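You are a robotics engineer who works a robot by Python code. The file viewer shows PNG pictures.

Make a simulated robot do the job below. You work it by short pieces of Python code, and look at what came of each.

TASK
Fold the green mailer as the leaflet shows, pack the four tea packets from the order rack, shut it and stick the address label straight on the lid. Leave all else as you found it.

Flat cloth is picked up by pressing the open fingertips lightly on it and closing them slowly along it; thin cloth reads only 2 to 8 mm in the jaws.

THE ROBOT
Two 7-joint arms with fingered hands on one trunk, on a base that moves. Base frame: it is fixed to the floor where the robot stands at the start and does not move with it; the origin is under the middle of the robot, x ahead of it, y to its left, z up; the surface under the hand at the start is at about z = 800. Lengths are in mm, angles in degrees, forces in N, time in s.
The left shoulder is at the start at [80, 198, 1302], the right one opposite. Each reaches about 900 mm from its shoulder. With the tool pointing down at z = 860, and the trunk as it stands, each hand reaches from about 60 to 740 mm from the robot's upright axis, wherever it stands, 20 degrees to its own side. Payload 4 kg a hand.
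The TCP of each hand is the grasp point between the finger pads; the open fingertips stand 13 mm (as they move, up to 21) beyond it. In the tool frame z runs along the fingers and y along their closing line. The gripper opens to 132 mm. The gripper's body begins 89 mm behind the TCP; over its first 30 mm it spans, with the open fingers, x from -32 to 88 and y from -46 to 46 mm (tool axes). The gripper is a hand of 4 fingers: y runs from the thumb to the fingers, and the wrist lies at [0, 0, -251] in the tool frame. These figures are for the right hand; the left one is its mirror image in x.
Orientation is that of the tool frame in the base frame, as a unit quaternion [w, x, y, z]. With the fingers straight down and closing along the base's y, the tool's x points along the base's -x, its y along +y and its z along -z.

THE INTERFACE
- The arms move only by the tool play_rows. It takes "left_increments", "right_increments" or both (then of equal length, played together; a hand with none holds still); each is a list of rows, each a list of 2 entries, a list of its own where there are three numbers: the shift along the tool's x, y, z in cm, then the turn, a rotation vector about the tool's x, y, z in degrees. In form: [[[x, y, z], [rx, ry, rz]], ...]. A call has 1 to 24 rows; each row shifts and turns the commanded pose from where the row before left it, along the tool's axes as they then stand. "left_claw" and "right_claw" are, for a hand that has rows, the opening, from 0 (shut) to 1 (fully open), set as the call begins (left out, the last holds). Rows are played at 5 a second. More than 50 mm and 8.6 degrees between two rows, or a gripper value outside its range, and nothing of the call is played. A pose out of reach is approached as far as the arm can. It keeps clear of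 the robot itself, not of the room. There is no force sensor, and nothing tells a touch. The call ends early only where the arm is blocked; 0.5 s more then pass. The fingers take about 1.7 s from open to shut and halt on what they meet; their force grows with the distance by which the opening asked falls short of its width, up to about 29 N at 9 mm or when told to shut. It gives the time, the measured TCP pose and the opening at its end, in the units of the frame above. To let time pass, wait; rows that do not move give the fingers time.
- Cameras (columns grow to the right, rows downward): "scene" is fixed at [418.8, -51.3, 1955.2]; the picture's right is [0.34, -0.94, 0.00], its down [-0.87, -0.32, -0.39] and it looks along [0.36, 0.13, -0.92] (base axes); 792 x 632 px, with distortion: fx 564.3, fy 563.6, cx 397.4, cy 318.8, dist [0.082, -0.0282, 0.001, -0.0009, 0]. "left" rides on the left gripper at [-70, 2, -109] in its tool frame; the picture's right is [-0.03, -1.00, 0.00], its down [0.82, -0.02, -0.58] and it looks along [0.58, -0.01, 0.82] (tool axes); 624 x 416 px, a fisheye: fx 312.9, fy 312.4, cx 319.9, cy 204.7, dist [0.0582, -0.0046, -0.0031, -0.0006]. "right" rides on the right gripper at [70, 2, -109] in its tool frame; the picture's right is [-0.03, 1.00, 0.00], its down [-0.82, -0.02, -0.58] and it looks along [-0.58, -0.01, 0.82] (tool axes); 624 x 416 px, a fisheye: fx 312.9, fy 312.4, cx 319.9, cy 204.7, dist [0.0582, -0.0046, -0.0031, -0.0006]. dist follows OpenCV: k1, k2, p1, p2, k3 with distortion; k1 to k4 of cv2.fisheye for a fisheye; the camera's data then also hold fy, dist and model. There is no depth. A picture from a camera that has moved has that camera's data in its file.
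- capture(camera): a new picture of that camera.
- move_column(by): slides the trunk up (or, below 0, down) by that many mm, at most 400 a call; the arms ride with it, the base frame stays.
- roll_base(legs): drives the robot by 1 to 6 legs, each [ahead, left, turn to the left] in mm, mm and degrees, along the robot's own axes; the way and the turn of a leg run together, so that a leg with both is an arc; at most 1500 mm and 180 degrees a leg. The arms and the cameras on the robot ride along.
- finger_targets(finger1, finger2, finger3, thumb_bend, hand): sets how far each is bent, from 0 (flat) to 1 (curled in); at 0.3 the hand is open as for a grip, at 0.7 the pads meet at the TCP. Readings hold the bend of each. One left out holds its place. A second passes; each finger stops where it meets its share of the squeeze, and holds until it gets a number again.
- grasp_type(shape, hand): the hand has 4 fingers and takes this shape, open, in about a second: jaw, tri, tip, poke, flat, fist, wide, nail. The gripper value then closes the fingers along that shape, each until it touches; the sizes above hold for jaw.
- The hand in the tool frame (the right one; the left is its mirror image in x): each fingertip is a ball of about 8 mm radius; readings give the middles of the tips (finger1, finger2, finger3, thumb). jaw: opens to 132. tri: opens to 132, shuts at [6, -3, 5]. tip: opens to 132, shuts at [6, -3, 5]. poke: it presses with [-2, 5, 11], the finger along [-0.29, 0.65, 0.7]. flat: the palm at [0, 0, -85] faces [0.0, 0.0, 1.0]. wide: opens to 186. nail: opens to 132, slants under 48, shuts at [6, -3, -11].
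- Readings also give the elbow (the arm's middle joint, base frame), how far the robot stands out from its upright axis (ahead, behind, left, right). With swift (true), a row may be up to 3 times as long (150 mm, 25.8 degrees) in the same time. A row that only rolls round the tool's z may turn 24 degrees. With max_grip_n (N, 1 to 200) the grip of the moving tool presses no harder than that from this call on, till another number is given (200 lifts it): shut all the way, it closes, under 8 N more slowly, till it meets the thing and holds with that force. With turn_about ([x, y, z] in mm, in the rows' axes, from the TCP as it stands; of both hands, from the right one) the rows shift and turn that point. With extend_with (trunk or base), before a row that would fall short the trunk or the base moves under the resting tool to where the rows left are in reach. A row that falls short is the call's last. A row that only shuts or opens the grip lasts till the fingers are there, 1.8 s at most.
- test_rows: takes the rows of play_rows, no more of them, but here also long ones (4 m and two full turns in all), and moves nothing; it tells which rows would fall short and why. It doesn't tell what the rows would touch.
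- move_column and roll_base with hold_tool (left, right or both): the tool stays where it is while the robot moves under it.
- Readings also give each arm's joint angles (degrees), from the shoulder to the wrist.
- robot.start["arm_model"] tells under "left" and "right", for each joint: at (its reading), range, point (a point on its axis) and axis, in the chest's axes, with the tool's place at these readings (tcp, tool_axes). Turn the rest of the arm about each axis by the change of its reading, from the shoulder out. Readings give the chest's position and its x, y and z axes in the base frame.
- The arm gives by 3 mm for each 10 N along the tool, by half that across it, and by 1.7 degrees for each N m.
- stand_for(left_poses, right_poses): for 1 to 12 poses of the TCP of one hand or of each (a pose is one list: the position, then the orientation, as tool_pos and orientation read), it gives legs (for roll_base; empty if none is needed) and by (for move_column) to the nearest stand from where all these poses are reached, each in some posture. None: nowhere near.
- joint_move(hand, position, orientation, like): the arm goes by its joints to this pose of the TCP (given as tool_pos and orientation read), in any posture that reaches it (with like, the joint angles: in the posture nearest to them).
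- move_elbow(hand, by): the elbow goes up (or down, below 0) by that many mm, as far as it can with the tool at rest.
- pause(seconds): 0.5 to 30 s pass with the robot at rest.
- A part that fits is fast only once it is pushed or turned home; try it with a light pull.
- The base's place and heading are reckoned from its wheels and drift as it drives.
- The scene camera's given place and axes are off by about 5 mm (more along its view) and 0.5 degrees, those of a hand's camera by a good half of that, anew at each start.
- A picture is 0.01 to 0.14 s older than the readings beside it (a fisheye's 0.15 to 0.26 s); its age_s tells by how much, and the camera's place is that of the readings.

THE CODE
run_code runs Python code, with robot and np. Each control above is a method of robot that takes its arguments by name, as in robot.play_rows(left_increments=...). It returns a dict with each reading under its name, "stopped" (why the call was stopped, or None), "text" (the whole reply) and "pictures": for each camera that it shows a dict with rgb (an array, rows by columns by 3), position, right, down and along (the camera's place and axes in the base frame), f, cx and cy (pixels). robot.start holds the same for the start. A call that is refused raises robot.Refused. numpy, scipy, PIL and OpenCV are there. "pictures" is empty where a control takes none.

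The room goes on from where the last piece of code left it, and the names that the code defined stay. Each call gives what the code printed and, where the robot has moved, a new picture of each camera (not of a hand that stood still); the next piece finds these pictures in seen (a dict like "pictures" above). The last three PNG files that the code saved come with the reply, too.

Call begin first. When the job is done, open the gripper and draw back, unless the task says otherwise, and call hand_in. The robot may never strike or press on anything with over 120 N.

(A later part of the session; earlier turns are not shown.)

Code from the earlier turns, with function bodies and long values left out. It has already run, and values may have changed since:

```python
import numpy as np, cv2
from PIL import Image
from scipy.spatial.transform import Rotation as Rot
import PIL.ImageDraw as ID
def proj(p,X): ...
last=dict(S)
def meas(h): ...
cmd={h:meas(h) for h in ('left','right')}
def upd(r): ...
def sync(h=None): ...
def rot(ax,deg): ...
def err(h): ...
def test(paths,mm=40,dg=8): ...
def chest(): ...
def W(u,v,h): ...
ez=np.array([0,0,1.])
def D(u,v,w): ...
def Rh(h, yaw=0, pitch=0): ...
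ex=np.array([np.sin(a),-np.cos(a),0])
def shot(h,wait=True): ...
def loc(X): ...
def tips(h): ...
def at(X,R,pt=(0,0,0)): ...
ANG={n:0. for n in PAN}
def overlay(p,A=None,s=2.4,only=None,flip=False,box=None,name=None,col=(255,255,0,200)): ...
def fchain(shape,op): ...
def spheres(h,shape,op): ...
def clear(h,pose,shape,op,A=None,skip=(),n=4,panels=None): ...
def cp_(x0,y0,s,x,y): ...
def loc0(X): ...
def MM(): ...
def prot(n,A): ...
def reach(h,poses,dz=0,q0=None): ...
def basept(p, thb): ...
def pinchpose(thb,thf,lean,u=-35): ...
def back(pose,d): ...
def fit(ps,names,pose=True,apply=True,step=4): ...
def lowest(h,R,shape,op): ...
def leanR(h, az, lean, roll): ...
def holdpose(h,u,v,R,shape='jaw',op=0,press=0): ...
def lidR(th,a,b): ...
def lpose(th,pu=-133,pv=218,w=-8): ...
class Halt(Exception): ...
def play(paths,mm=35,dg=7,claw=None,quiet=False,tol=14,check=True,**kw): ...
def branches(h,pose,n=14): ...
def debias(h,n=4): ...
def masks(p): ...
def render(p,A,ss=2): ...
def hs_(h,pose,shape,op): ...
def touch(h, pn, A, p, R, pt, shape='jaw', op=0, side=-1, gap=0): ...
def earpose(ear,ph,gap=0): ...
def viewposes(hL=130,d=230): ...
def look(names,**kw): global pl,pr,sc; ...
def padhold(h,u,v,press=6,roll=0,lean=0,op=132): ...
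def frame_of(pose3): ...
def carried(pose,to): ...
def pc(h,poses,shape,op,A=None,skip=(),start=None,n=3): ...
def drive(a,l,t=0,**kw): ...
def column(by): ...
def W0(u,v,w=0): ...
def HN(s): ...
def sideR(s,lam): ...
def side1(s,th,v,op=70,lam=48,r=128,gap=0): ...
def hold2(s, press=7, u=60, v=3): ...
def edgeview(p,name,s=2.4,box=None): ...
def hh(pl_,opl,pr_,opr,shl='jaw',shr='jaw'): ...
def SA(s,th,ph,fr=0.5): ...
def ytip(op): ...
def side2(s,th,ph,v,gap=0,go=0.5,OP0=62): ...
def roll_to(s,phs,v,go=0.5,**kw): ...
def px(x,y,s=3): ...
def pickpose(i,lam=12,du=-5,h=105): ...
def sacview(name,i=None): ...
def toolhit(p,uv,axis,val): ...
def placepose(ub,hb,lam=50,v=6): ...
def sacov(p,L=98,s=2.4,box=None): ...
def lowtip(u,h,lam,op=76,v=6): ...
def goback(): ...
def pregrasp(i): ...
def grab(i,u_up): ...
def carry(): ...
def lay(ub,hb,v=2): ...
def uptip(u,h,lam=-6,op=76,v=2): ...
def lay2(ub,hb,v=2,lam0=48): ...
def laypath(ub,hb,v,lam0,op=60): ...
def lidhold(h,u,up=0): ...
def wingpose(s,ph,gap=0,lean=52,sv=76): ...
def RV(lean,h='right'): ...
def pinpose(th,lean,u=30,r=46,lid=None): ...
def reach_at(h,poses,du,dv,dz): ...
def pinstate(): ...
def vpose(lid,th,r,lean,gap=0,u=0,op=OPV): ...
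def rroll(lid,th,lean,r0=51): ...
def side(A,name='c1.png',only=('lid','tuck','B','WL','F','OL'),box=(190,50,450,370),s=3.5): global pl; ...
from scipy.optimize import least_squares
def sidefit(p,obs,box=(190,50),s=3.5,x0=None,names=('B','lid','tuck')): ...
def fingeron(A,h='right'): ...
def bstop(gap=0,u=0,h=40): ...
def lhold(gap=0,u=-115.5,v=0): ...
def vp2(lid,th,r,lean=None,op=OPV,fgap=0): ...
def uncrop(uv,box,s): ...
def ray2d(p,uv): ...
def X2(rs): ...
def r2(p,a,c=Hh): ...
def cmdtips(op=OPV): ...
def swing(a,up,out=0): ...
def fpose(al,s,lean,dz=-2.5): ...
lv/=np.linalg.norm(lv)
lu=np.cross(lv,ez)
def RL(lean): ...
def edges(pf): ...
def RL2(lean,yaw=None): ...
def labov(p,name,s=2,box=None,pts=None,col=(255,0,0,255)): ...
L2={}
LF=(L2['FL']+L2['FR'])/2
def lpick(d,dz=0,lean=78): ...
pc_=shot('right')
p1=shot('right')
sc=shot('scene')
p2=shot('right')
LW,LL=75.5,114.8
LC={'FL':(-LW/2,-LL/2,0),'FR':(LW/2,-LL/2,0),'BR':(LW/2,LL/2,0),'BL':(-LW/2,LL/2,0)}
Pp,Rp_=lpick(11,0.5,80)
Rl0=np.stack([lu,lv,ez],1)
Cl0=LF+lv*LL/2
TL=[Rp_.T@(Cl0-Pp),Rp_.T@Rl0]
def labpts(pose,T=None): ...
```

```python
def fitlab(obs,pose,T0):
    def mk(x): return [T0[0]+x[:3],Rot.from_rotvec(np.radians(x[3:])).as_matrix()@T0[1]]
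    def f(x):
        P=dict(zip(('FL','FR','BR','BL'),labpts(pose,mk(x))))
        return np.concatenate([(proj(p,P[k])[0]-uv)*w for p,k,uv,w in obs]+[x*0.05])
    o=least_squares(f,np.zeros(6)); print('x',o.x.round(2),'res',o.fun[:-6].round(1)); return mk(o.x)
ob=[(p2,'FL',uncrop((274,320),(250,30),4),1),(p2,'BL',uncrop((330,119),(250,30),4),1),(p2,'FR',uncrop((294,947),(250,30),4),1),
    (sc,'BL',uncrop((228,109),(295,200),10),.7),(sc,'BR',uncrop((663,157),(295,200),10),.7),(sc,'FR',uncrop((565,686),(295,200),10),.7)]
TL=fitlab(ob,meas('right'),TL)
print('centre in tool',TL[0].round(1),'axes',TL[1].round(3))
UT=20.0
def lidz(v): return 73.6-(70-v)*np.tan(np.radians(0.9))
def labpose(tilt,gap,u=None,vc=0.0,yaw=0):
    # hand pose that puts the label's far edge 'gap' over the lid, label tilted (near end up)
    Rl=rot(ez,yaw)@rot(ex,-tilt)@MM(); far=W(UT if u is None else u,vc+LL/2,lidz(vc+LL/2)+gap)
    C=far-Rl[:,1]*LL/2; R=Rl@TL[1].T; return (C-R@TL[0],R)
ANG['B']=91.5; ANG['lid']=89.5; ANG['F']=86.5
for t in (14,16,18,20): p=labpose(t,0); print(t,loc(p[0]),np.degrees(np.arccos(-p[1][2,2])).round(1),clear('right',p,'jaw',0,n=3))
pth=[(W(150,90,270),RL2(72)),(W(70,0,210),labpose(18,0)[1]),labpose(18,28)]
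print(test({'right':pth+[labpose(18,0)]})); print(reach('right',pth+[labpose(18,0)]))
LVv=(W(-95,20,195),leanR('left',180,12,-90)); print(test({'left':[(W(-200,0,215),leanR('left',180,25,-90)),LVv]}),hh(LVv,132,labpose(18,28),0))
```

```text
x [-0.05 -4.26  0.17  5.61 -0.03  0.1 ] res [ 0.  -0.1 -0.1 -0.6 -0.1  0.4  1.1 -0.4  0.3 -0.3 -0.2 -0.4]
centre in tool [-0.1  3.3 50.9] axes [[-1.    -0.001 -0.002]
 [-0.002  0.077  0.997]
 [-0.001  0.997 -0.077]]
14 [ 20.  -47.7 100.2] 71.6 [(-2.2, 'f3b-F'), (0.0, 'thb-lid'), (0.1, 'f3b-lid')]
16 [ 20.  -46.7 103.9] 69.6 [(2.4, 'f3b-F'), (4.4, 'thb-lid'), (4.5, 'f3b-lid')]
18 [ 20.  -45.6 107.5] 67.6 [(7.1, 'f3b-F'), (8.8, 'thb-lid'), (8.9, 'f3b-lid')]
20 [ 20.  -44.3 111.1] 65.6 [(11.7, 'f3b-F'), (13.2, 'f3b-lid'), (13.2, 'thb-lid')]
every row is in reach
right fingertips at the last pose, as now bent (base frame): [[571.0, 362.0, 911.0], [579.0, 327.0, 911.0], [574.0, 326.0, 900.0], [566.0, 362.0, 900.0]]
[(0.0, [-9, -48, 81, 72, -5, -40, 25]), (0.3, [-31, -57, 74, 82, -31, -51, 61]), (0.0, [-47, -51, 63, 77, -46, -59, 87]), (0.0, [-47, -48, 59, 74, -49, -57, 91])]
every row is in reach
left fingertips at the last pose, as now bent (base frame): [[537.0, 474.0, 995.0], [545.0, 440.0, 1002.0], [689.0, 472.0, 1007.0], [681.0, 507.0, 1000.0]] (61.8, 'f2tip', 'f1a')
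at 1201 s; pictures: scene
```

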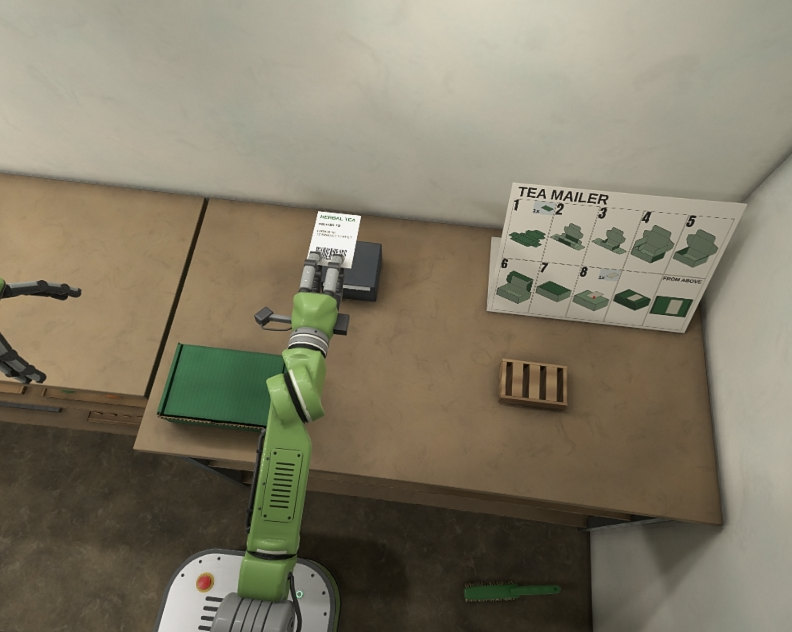

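```python
play({'left':[(W(-200,0,215),leanR('left',180,25,-90)),LVv]},mm=15,dg=4,tol=20)
debias('left',4)
pl0=shot('left')
play({'right':pth},mm=12,dg=3)
debias('right',4)
pl=shot('left'); sc=shot('scene'); pr=shot('right',False)
def both(p,name,s,box,only=('lid','SL','SR','F')):
    im=overlay(p,s=s,only=list(only)); d=ID.Draw(im,'RGBA'); P=labpts(meas('right'))
    for i in range(4):
        L=np.linspace(P[i],P[(i+1)%4],12); uv=(proj(p,L)+.5)*s-.5; d.line([tuple(x) for x in uv],fill=(255,0,0,255),width=1)
    im.crop([int(b*s) for b in box]).save(name)
overlay(pl0,s=3.4,only=['lid','SL','SR','F'],box=(150,20,480,340),name='c1.png')
both(pl,'c2.png',3.4,(150,20,480,340)); both(sc,'c3.png',7,(145,325,315,450))
```

```text
left at [-96.3  25.4 208.7] err [-1.3  5.3 13.7] [ 1.  -1.9 -0.1] open 131.5
debias left [ 4.7  3.2 10.8] [0.7 0.2 0.6]
right at [ 21.4 -46.8 135.3] err [ 1.5 -1.3 -0.2] [-0.2 -0.2  0.2] open 0.0
debias right [-1.1 -2.2 -1.4] [0.4 0.4 0.5]
at 1218 s; pictures: scene, right, left, c1.png, c2.png, c3.png
```

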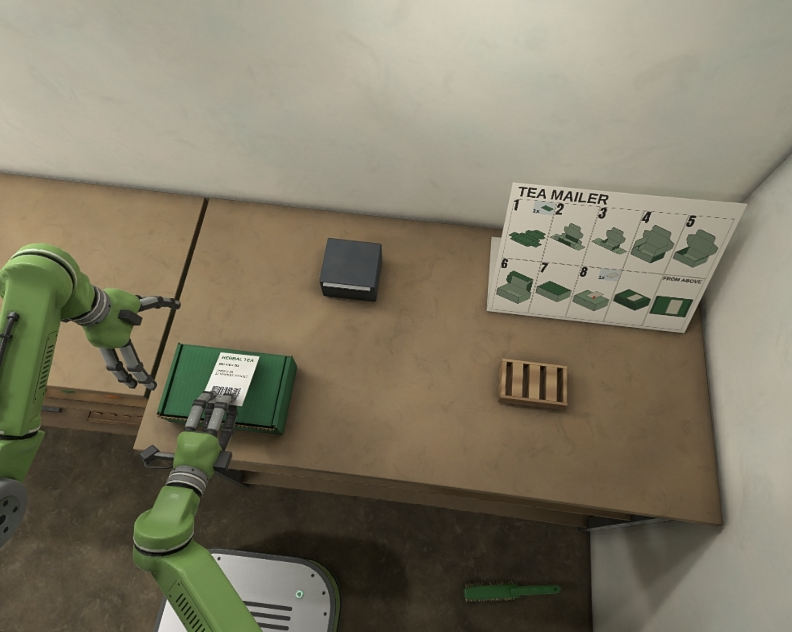

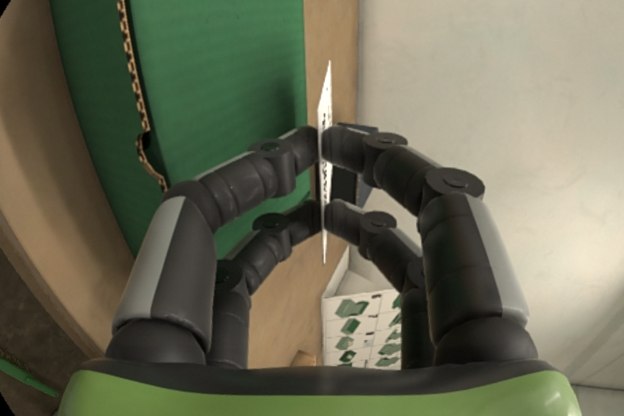

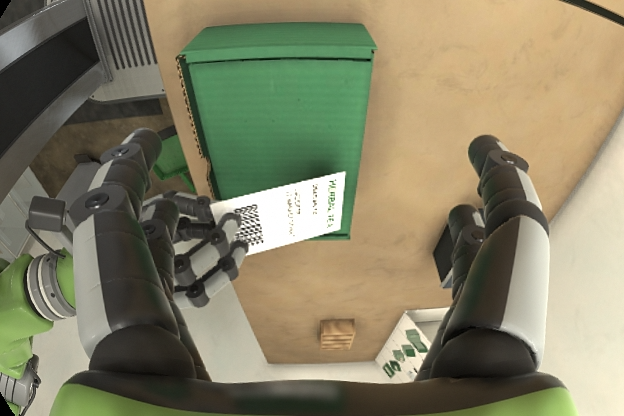

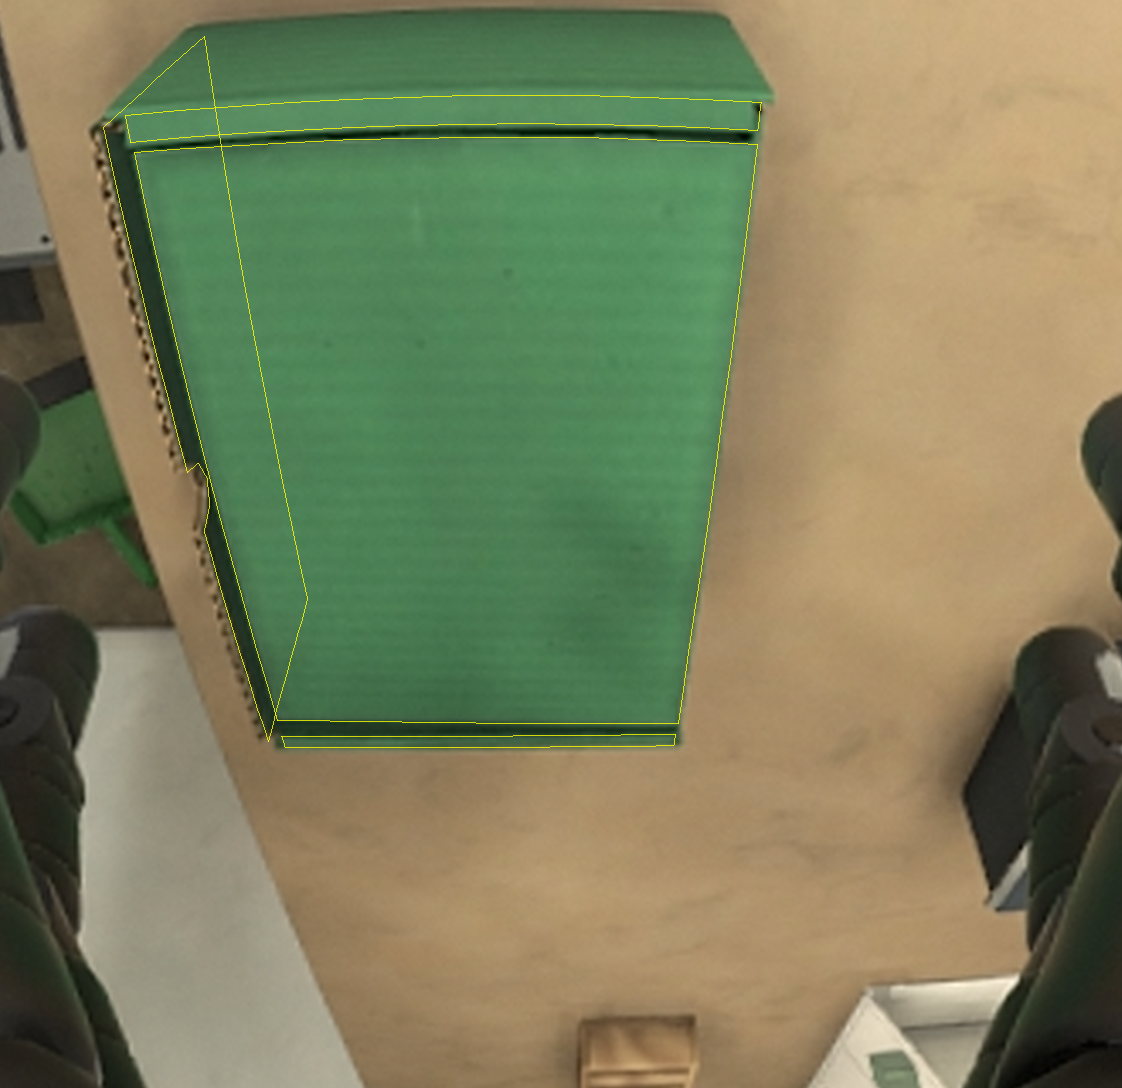

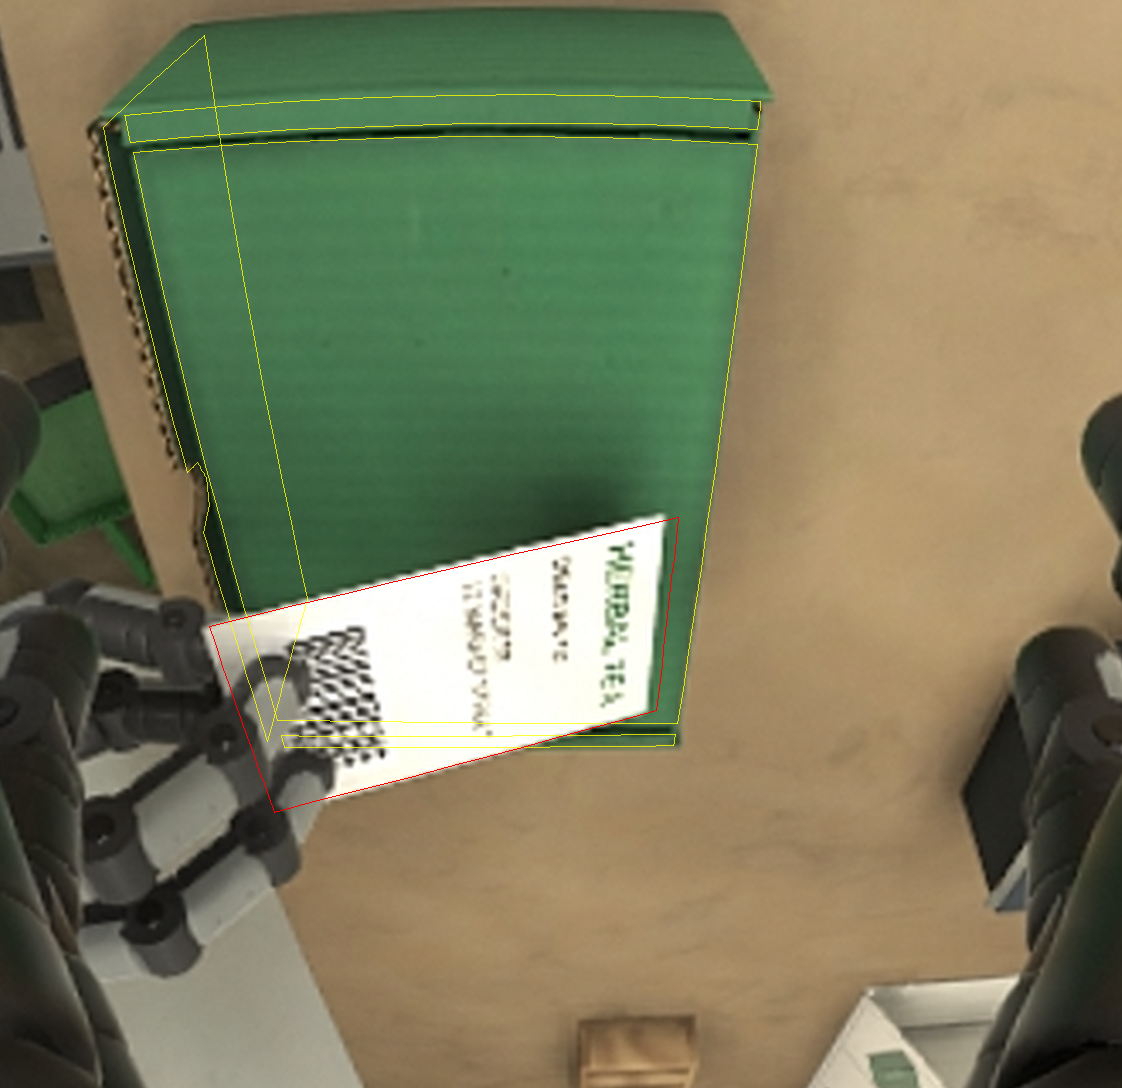

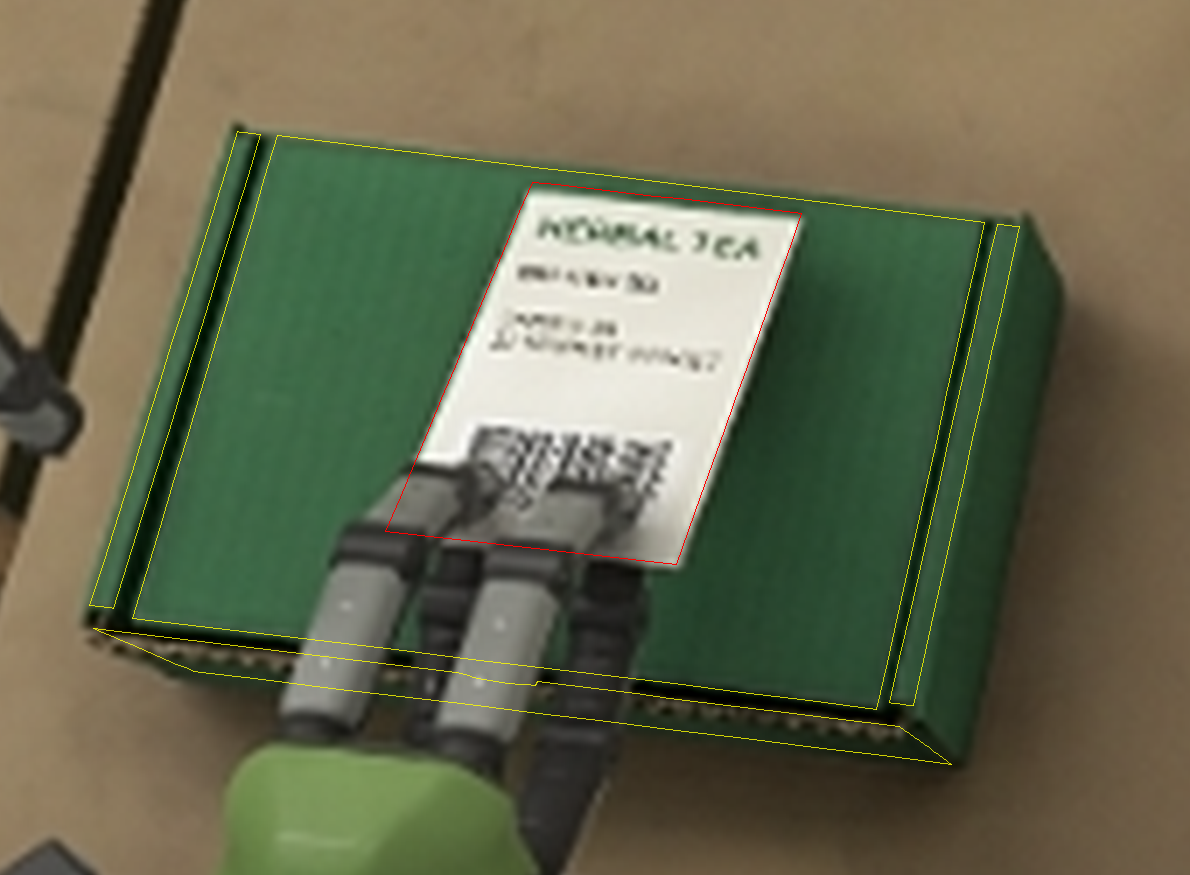

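```python
RLV=Rh('left',-90)
def lpress(v,h,u=None): return at(W(UT if u is None else u,v,h),RLV,(0,0,5))
TILT=17
pL=[(W(-50,45,175),leanR('left',180,5,-90)),lpress(57,125),lpress(57,105)]
print(test({'left':pL+[lpress(57,82)]}),hh(pL[0],132,cmd['right'],0),hh(lpress(57,83),0,labpose(TILT,0,vc=1.5),0))
play({'left':[cmd['left']]},claw={'left':0},max_grip_n=200,quiet=True)
play({'right':[labpose(TILT,12,vc=1.5),labpose(TILT,4,vc=1.5)]},mm=5)
play({'left':pL},mm=12,dg=4)
debias('left',2)
print(tips('left')); print(tips('right'))
pl=shot('left'); sc=shot('scene'); pr=shot('right',False)
both(pl,'c1.png',2.2,(0,0,560,416)); both(pr,'c2.png',3.4,(100,0,420,300))
```

```text
every row is in reach
left fingertips at the last pose, as now bent (base frame): [[593.0, 368.0, 882.0], [601.0, 333.0, 882.0], [746.0, 365.0, 882.0], [737.0, 402.0, 882.0]] (24.4, 'f2tip', 'f1b') (41.8, 'f2a', 'f2tip')
right at [ 20.3 -45.  110.2] err [ 0.3 -0.4  0.5] [-0.2 -0.  -0.2] open 0.0
left at [ 21.3  56.3 109.3] err [ 1.4 -0.7 -0.7] [ 0.1  0.3 -0.1] open 0.0
debias left [ 0.1 -0.4 -0.4] [0.1 0.8 0.5]
[[  1.4  52.3 104.4]
 [ 38.5  54.2 105. ]
 [ 37.4  63.3 105.1]
 [  0.4  60.5 104.1]]
[[  3.  -38.8 115.4]
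 [ 38.6 -39.1 115.4]
 [ 38.4 -43.3 104.6]
 [  2.2 -43.7 104.9]]
at 1230 s; pictures: scene, right, left, c1.png, c2.png
```

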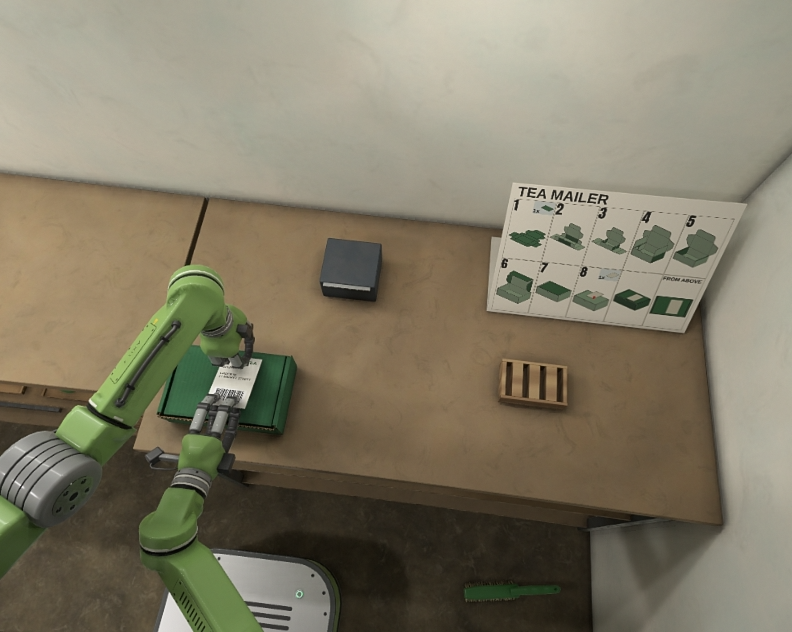

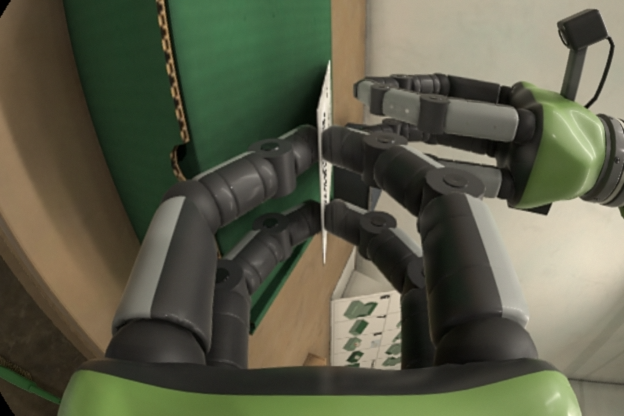

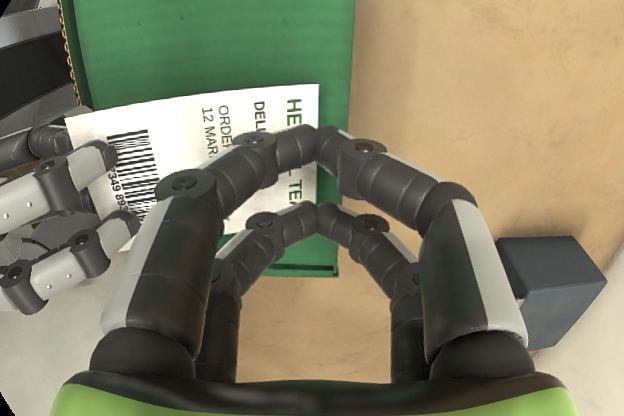

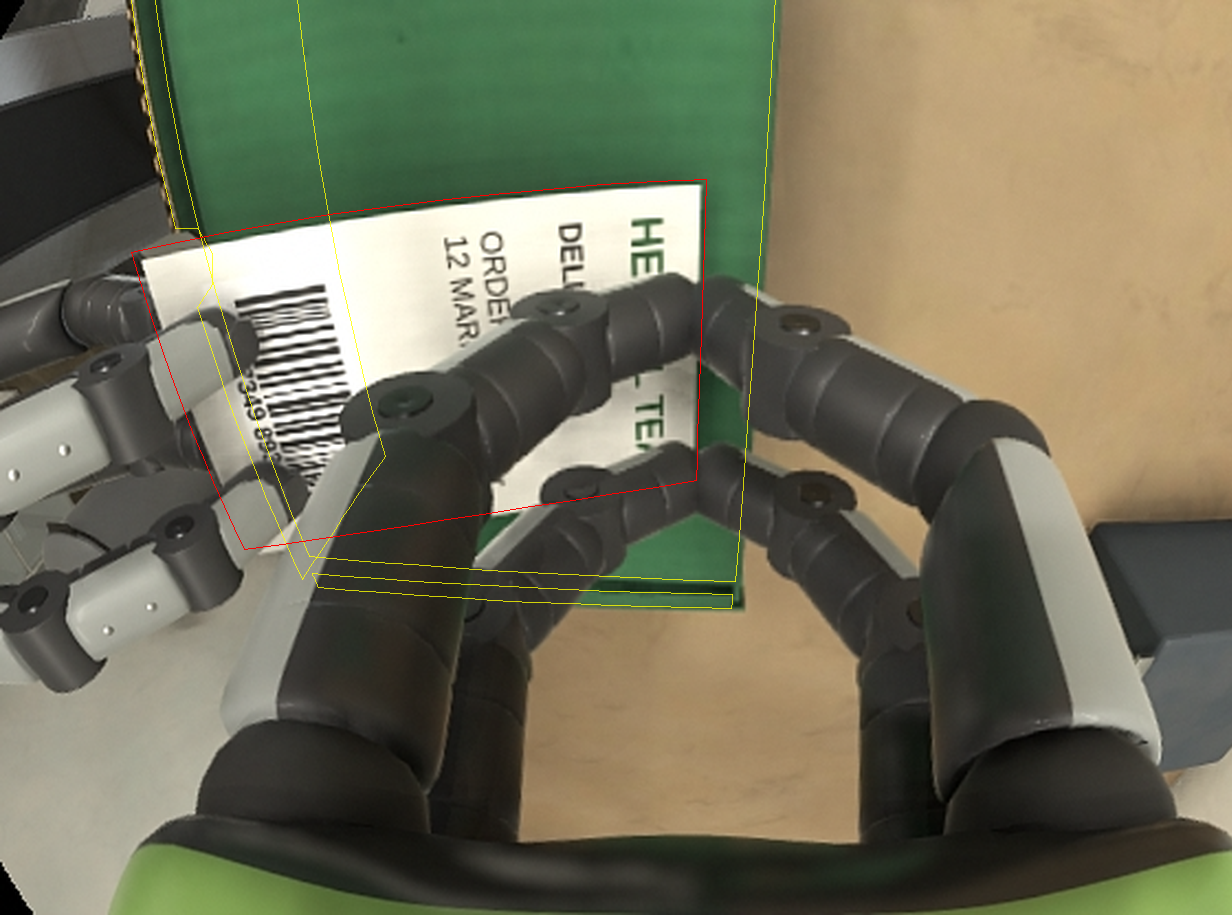

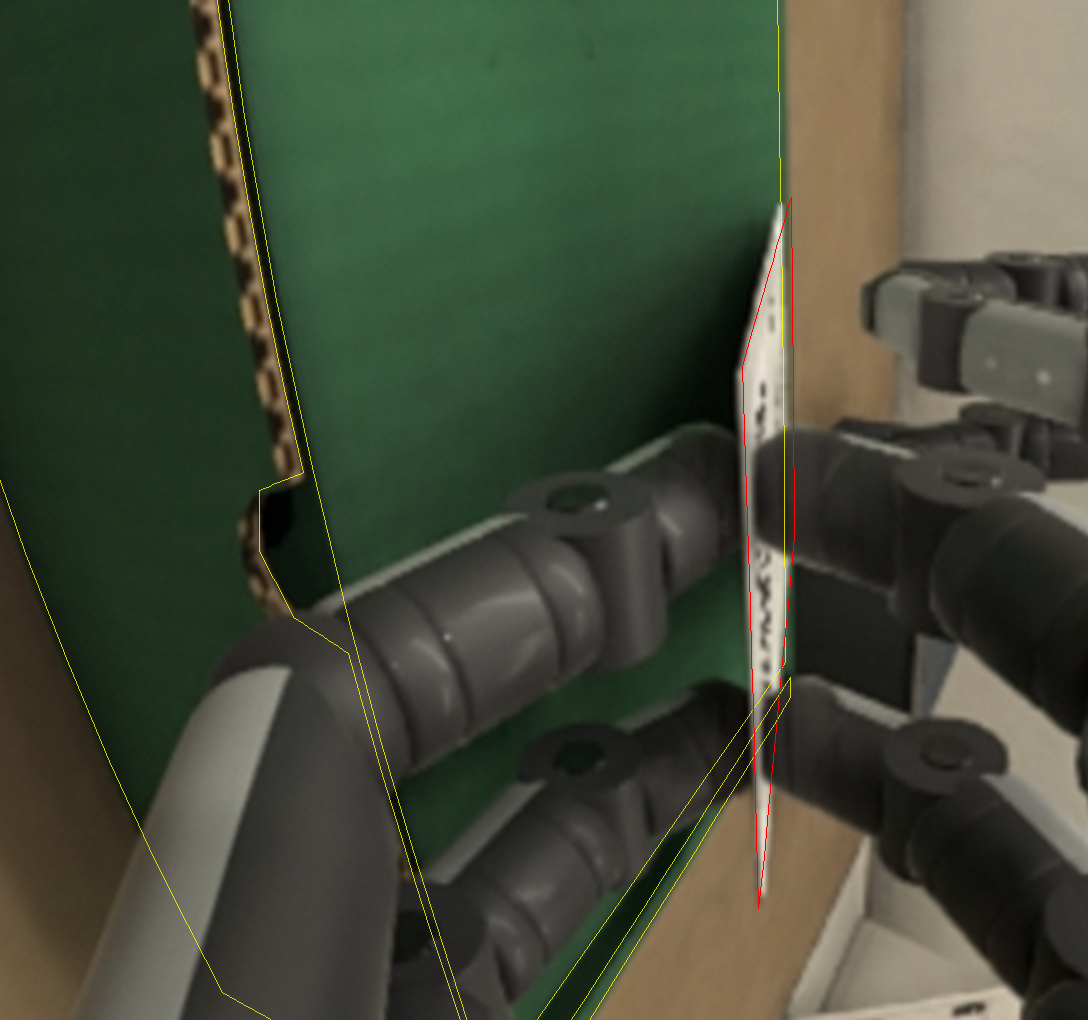

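```python
from scipy.ndimage import map_coordinates
def edge_scan(p,pts,dirn,h,chan,span=5):
    # sub-pixel edge along dirn (mailer u,v) at height h
    im=p['rgb'].astype(float); out=[]; t=np.arange(-span,span+.01,0.1)
    for u,v in pts:
        hh_=h(u,v) if callable(h) else h
        X=np.array([W(u+dirn[0]*k,v+dirn[1]*k,hh_) for k in t]); uv=proj(p,X)
        g=map_coordinates(im[:,:,chan],[uv[:,1],uv[:,0]],order=1); a,b=g[:8].mean(),g[-8:].mean()
        s=(g-a)/(b-a); i=np.argmax(s>0.5); k=t[i-1]+0.1*(0.5-s[i-1])/(s[i]-s[i-1]); out.append((u+dirn[0]*k,v+dirn[1]*k,b-a))
    return np.array(out)
e=edge_scan(pl,[(u,71) for u in list(range(-50,0,8))+list(range(70,100,8))],(0,1),73.5,0); k=np.polyfit(e[:,0],e[:,1],1); print('lid back edge',e[:,1].round(1),'yaw',np.degrees(k[0]).round(2),'v at 20',np.polyval(k,20).round(1))
e=edge_scan(pl,[(u,59) for u in (-14,-10,-6,-2,2,32,36,40)],(0,1),76.5,0); k=np.polyfit(e[:,0],e[:,1],1); print('label far edge',e.round(1).tolist(),'yaw',np.degrees(k[0]).round(2))
e=edge_scan(pl,[(-17.5,v) for v in range(-30,56,8)],(1,0),lambda u,v:76.5+(59-v)*np.tan(np.radians(17.5)),0); k=np.polyfit(e[:,1],e[:,0],1); print('label left edge',e[:,0].round(1),'yaw',-np.degrees(k[0]).round(2))
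```

```text
lid back edge [70.8 70.7 70.8 70.9 70.9 70.9 70.9 75.9 66.3 71.  71.2] yaw 0.06 v at 20 71.0
label far edge [[-14.0, 56.2, -180.7], [-10.0, 56.1, -181.1], [-6.0, 56.2, -180.3], [-2.0, 56.3, -179.4], [2.0, 56.3, -184.2], [32.0, 56.3, -77.6], [36.0, 56.3, -86.8], [40.0, 56.2, -112.2]] yaw 0.07
label left edge [-15.6 -15.6 -15.6 -15.6 -15.7 -15.7 -15.8 -15.8 -15.7 -15.7 -15.9] yaw 0.17
at 1230 s; pictures: none, as the robot has not moved
```

```python
play({'right':[labpose(TILT,0,vc=1.5)]},mm=1.5)
pr0=shot('right')
play({'left':[lpress(53.5,92,u=21),lpress(53.5,86.5,u=21)]},mm=4)
for h_ in (84.5,83):
    play({'left':[lpress(53.5,h_,u=21)]},mm=2,quiet=True); print(h_,np.round(MM().T@err('left')[0],1),tips('left').round(1).tolist())
pl=shot('left'); pr=shot('right',False)
both(pl,'c1.png',2.2,(0,0,560,416)); both(pr,'c2.png',3.4,(150,0,470,300))
```

```text
right at [ 19.7 -45.6 106.5] err [-0.2 -1.   0.8] [-0.2 -0.  -0.2] open 0.0
left at [21.6 53.2 92. ] err [ 0.5 -0.3  0.5] [ 0.1  0.3 -0.1] open 0.0
84.5 [0.1 0.2 2. ] [[2.9, 48.9, 86.7], [40.0, 50.8, 87.4], [38.9, 59.9, 87.6], [1.9, 57.1, 86.5]]
83 [0.8 0.5 1.6] [[3.5, 49.2, 84.9], [40.6, 51.2, 85.4], [39.6, 60.3, 85.6], [2.6, 57.4, 84.7]]
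at 1234 s; pictures: scene, right, left, c1.png, c2.png
```

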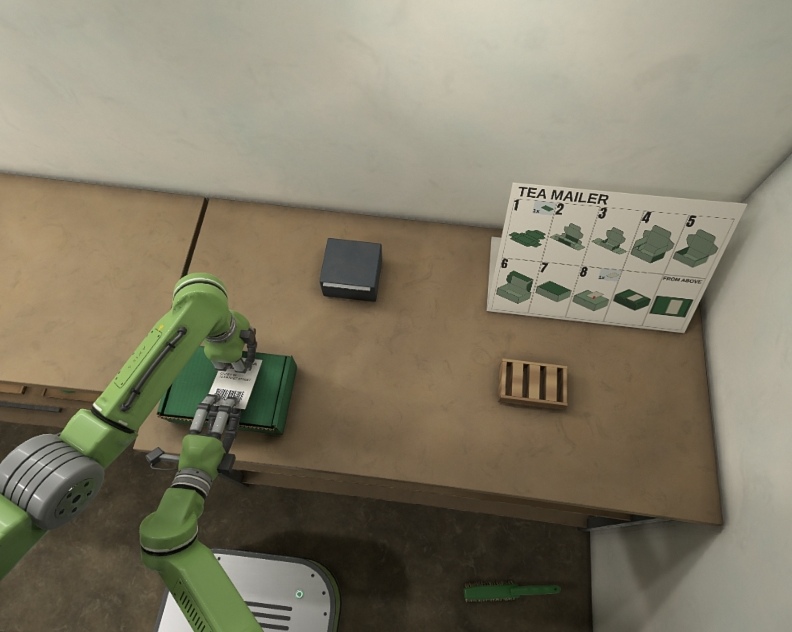

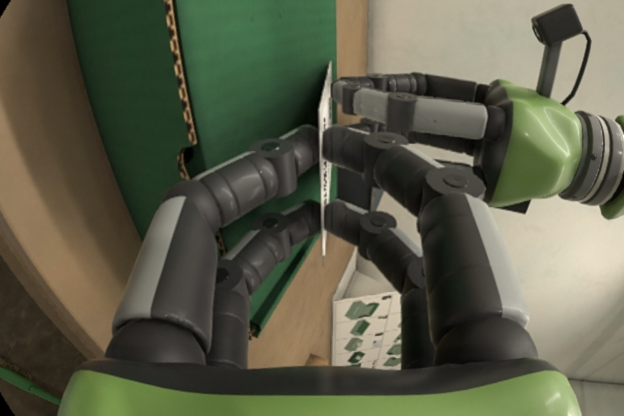

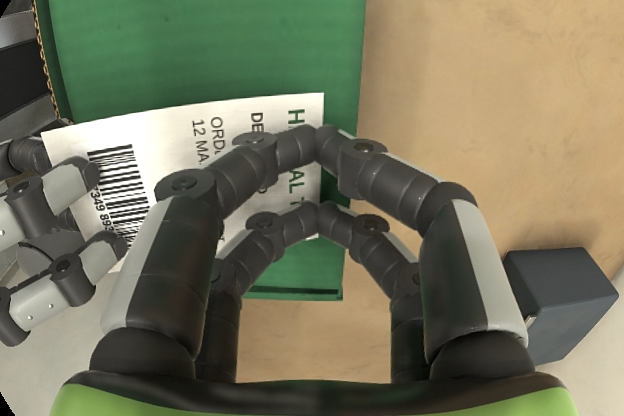

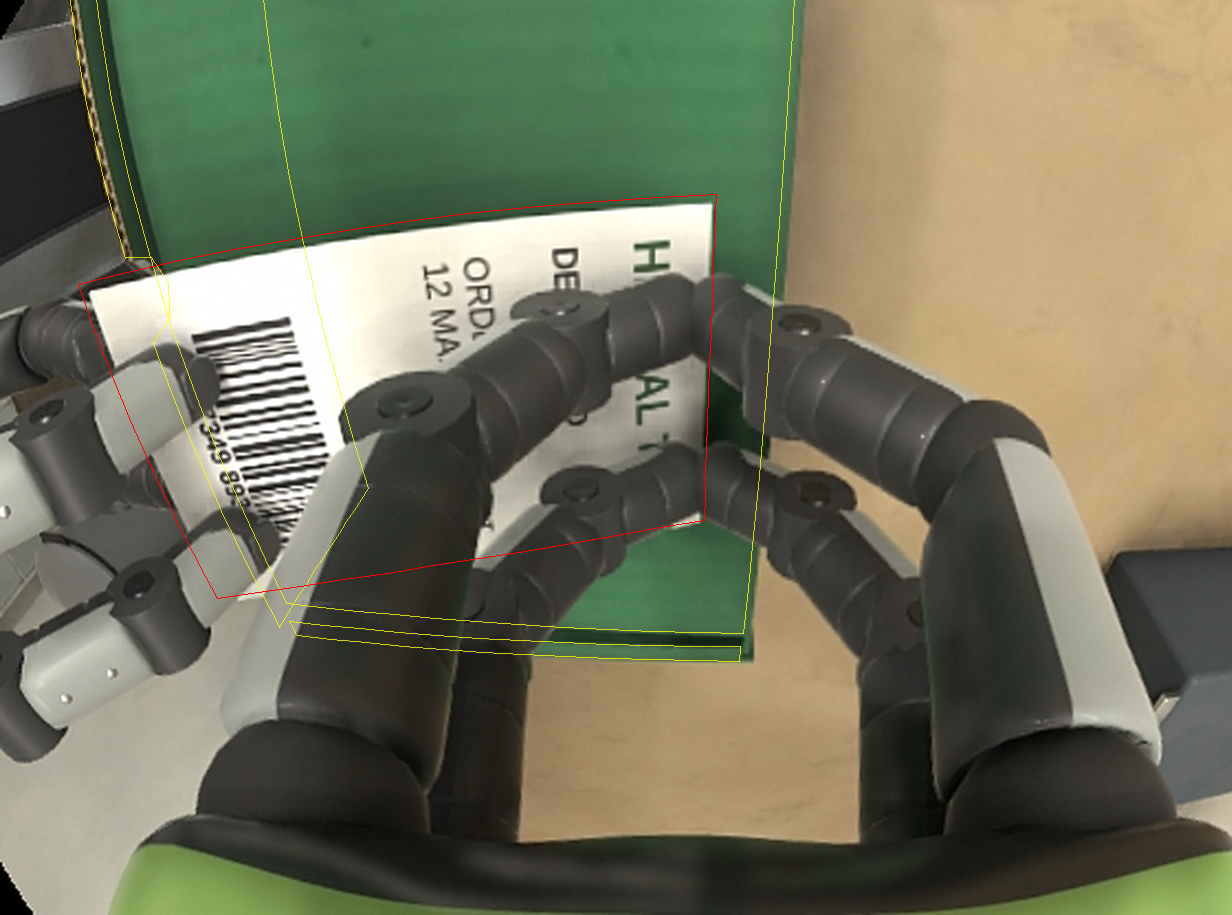

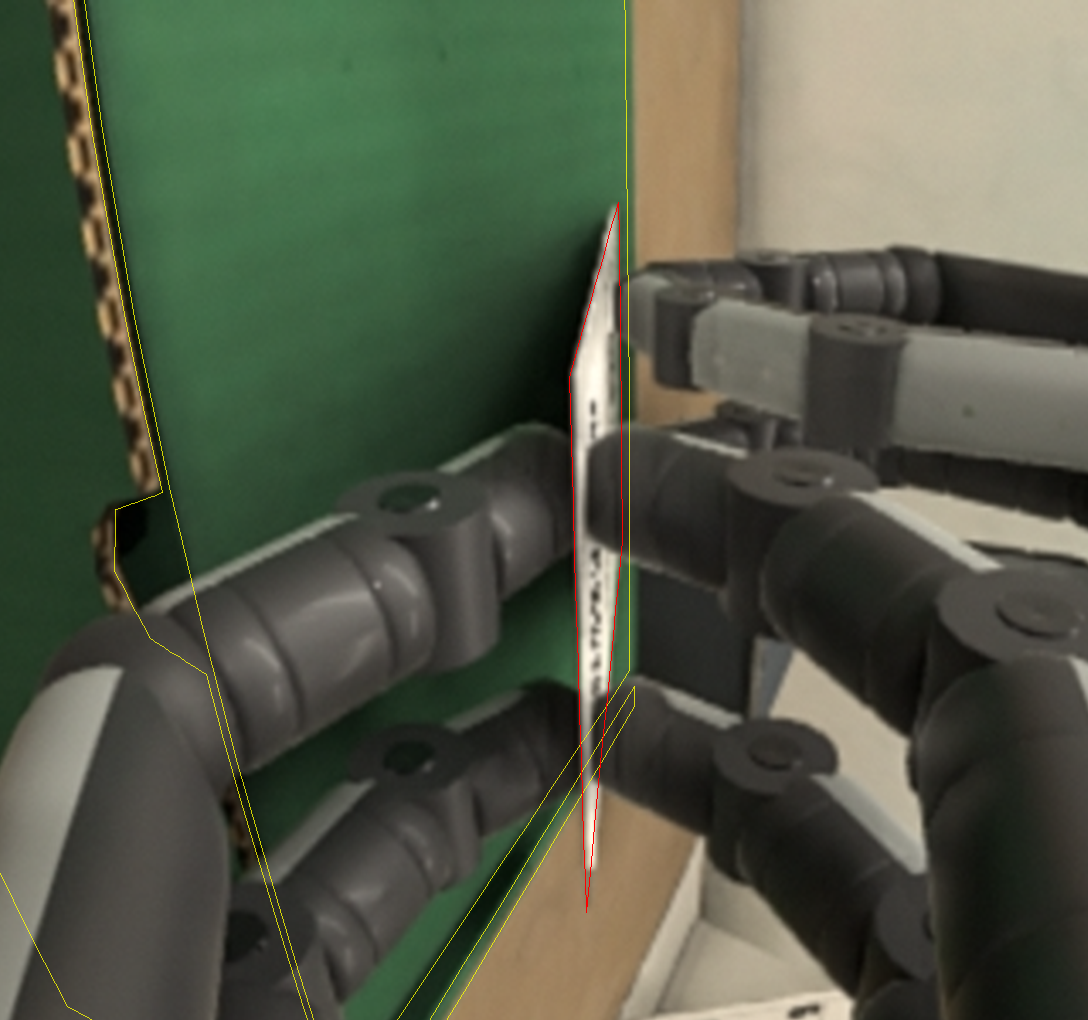

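```python
Image.fromarray(np.hstack([np.array(Image.fromarray(p['rgb']).crop((285,45,365,280)).resize((360,1058),Image.LANCZOS)) for p in (p2,pr0,pr)])).save('c1.png')
e=edge_scan(pl,[(u,71) for u in list(range(-50,0,8))],(0,1),73.5,0); k=np.polyfit(e[:,0],e[:,1],1); print('lid back edge',e[:,1].round(1),'yaw',np.degrees(k[0]).round(2))
e=edge_scan(pl,[(u,57) for u in (-13,-10,-6,-2,22,25,28)],(0,1),74,0,span=3); k=np.polyfit(e[:,0],e[:,1],1); print('label far edge',e.round(1).tolist(),'yaw',np.degrees(k[0]).round(2))
e=edge_scan(pl,[(-16,v) for v in range(-36,56,8)],(1,0),lambda u,v:74+(57-v)*np.tan(np.radians(17)),0); k=np.polyfit(e[:,1],e[:,0],1); print('label left edge',e[:,0].round(1),'yaw',-np.degrees(k[0]).round(2))
print(tips('right'),err('right'))
sc=shot('scene'); both(sc,'c2.png',8,(175,335,305,445))
```

```text
lid back edge [71.2 71.1 71.2 71.3 71.2 71.2 71.2] yaw 0.04
label far edge [[-13.0, 57.0, -187.1], [-10.0, 57.0, -186.2], [-6.0, 56.9, -162.0], [-2.0, 56.8, -96.7], [22.0, 56.8, -121.0], [25.0, 56.8, -119.1], [28.0, 56.6, -101.2]] yaw -0.4
label left edge [-16.1 -16.1 -16.2 -16.1 -16.1 -16.1 -16.  -16.  -16.  -16.  -16.1 -16.1] yaw -0.09
[[  2.6 -38.4 111.1]
 [ 38.2 -38.7 111. ]
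 [ 38.  -42.9 100.2]
 [  1.8 -43.3 100.5]] (array([-1.3, -0.2,  0.5]), array([-0.1,  0. , -0.2]))
at 1234 s; pictures: c1.png, c2.png
```

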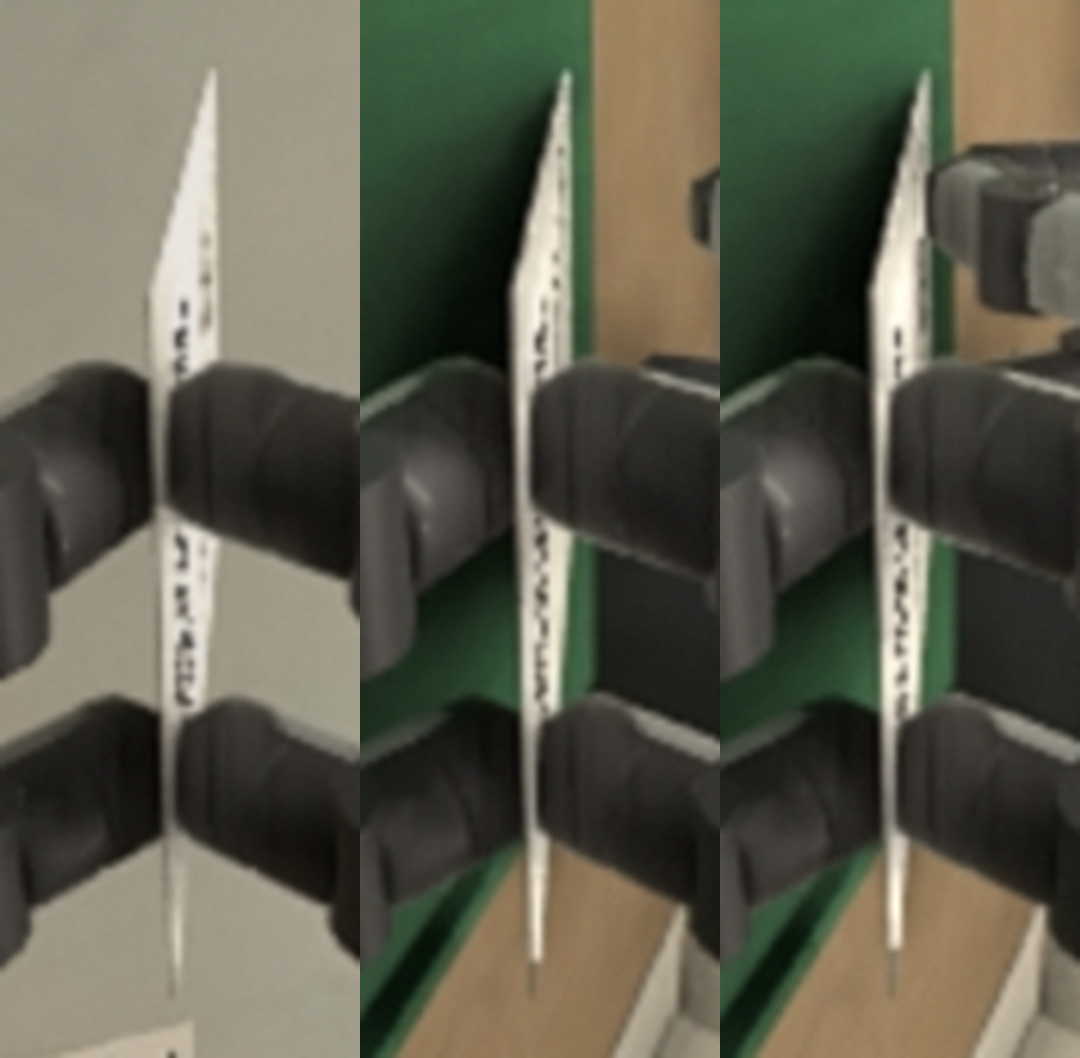

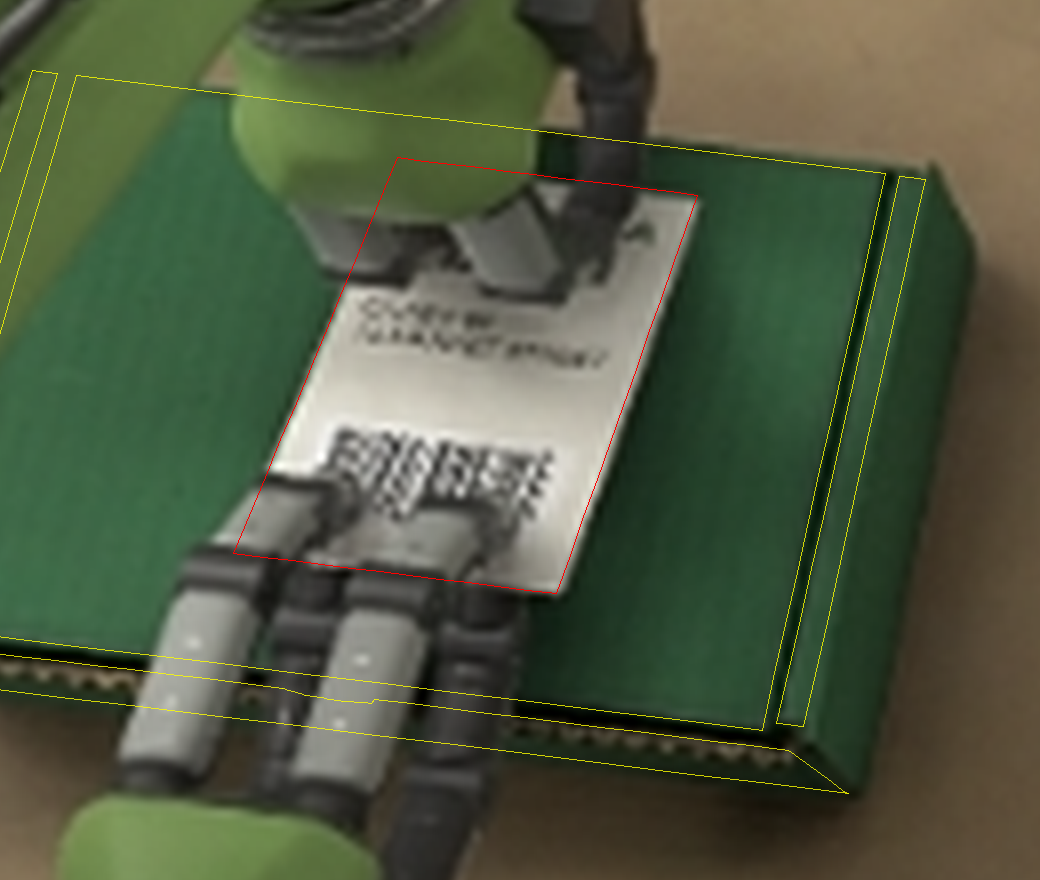

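```python
play({'left':[lpress(53.5,81.5,u=21)]},mm=2)
P,R=cmd['right']
play({'right':[(P+R[:,1]*3.5,R)]},claw={'right':8/132},max_grip_n=200,quiet=True,check=False)
upd(robot.pause(seconds=0.8))
print(tips('right'),clear('right',meas('right'),'jaw',8,n=2))
pra=shot('right',False)
P,R=cmd['right']
play({'right':[(P+D(0,-10,0),R),(P+D(0,-26,-2),R)]},mm=2)
prb=shot('right'); pl=shot('left',False)
Image.fromarray(np.hstack([np.array(Image.fromarray(p['rgb']).crop((200,20,400,300)).resize((700,980),Image.LANCZOS)) for p in (pra,prb)])).save('c1.png')
Image.fromarray(pl['rgb']).resize((1248,832),Image.LANCZOS).save('c2.png')
print(np.round(MM().T@err('left')[0],1))
```

```text
left at [21.9 55.1 87.2] err [0.9 1.6 0.7] [ 0.3  0.  -0.2] open 0.0
[[  1.3 -37.6 117.4]
 [ 37.4 -38.6 117.4]
 [ 38.  -43.9  96. ]
 [  1.3 -45.   96.5]] [(4.8, 'f3b-F'), (6.2, 'thb-lid')]
right at [ 20.6 -69.6 107.6] err [ 0.7 -0.3  0.6] [-0.1 -0.1 -0.2] open 6.8
[-0.4  0.4  1.7]
at 1240 s; pictures: scene, right, c1.png, c2.png
```

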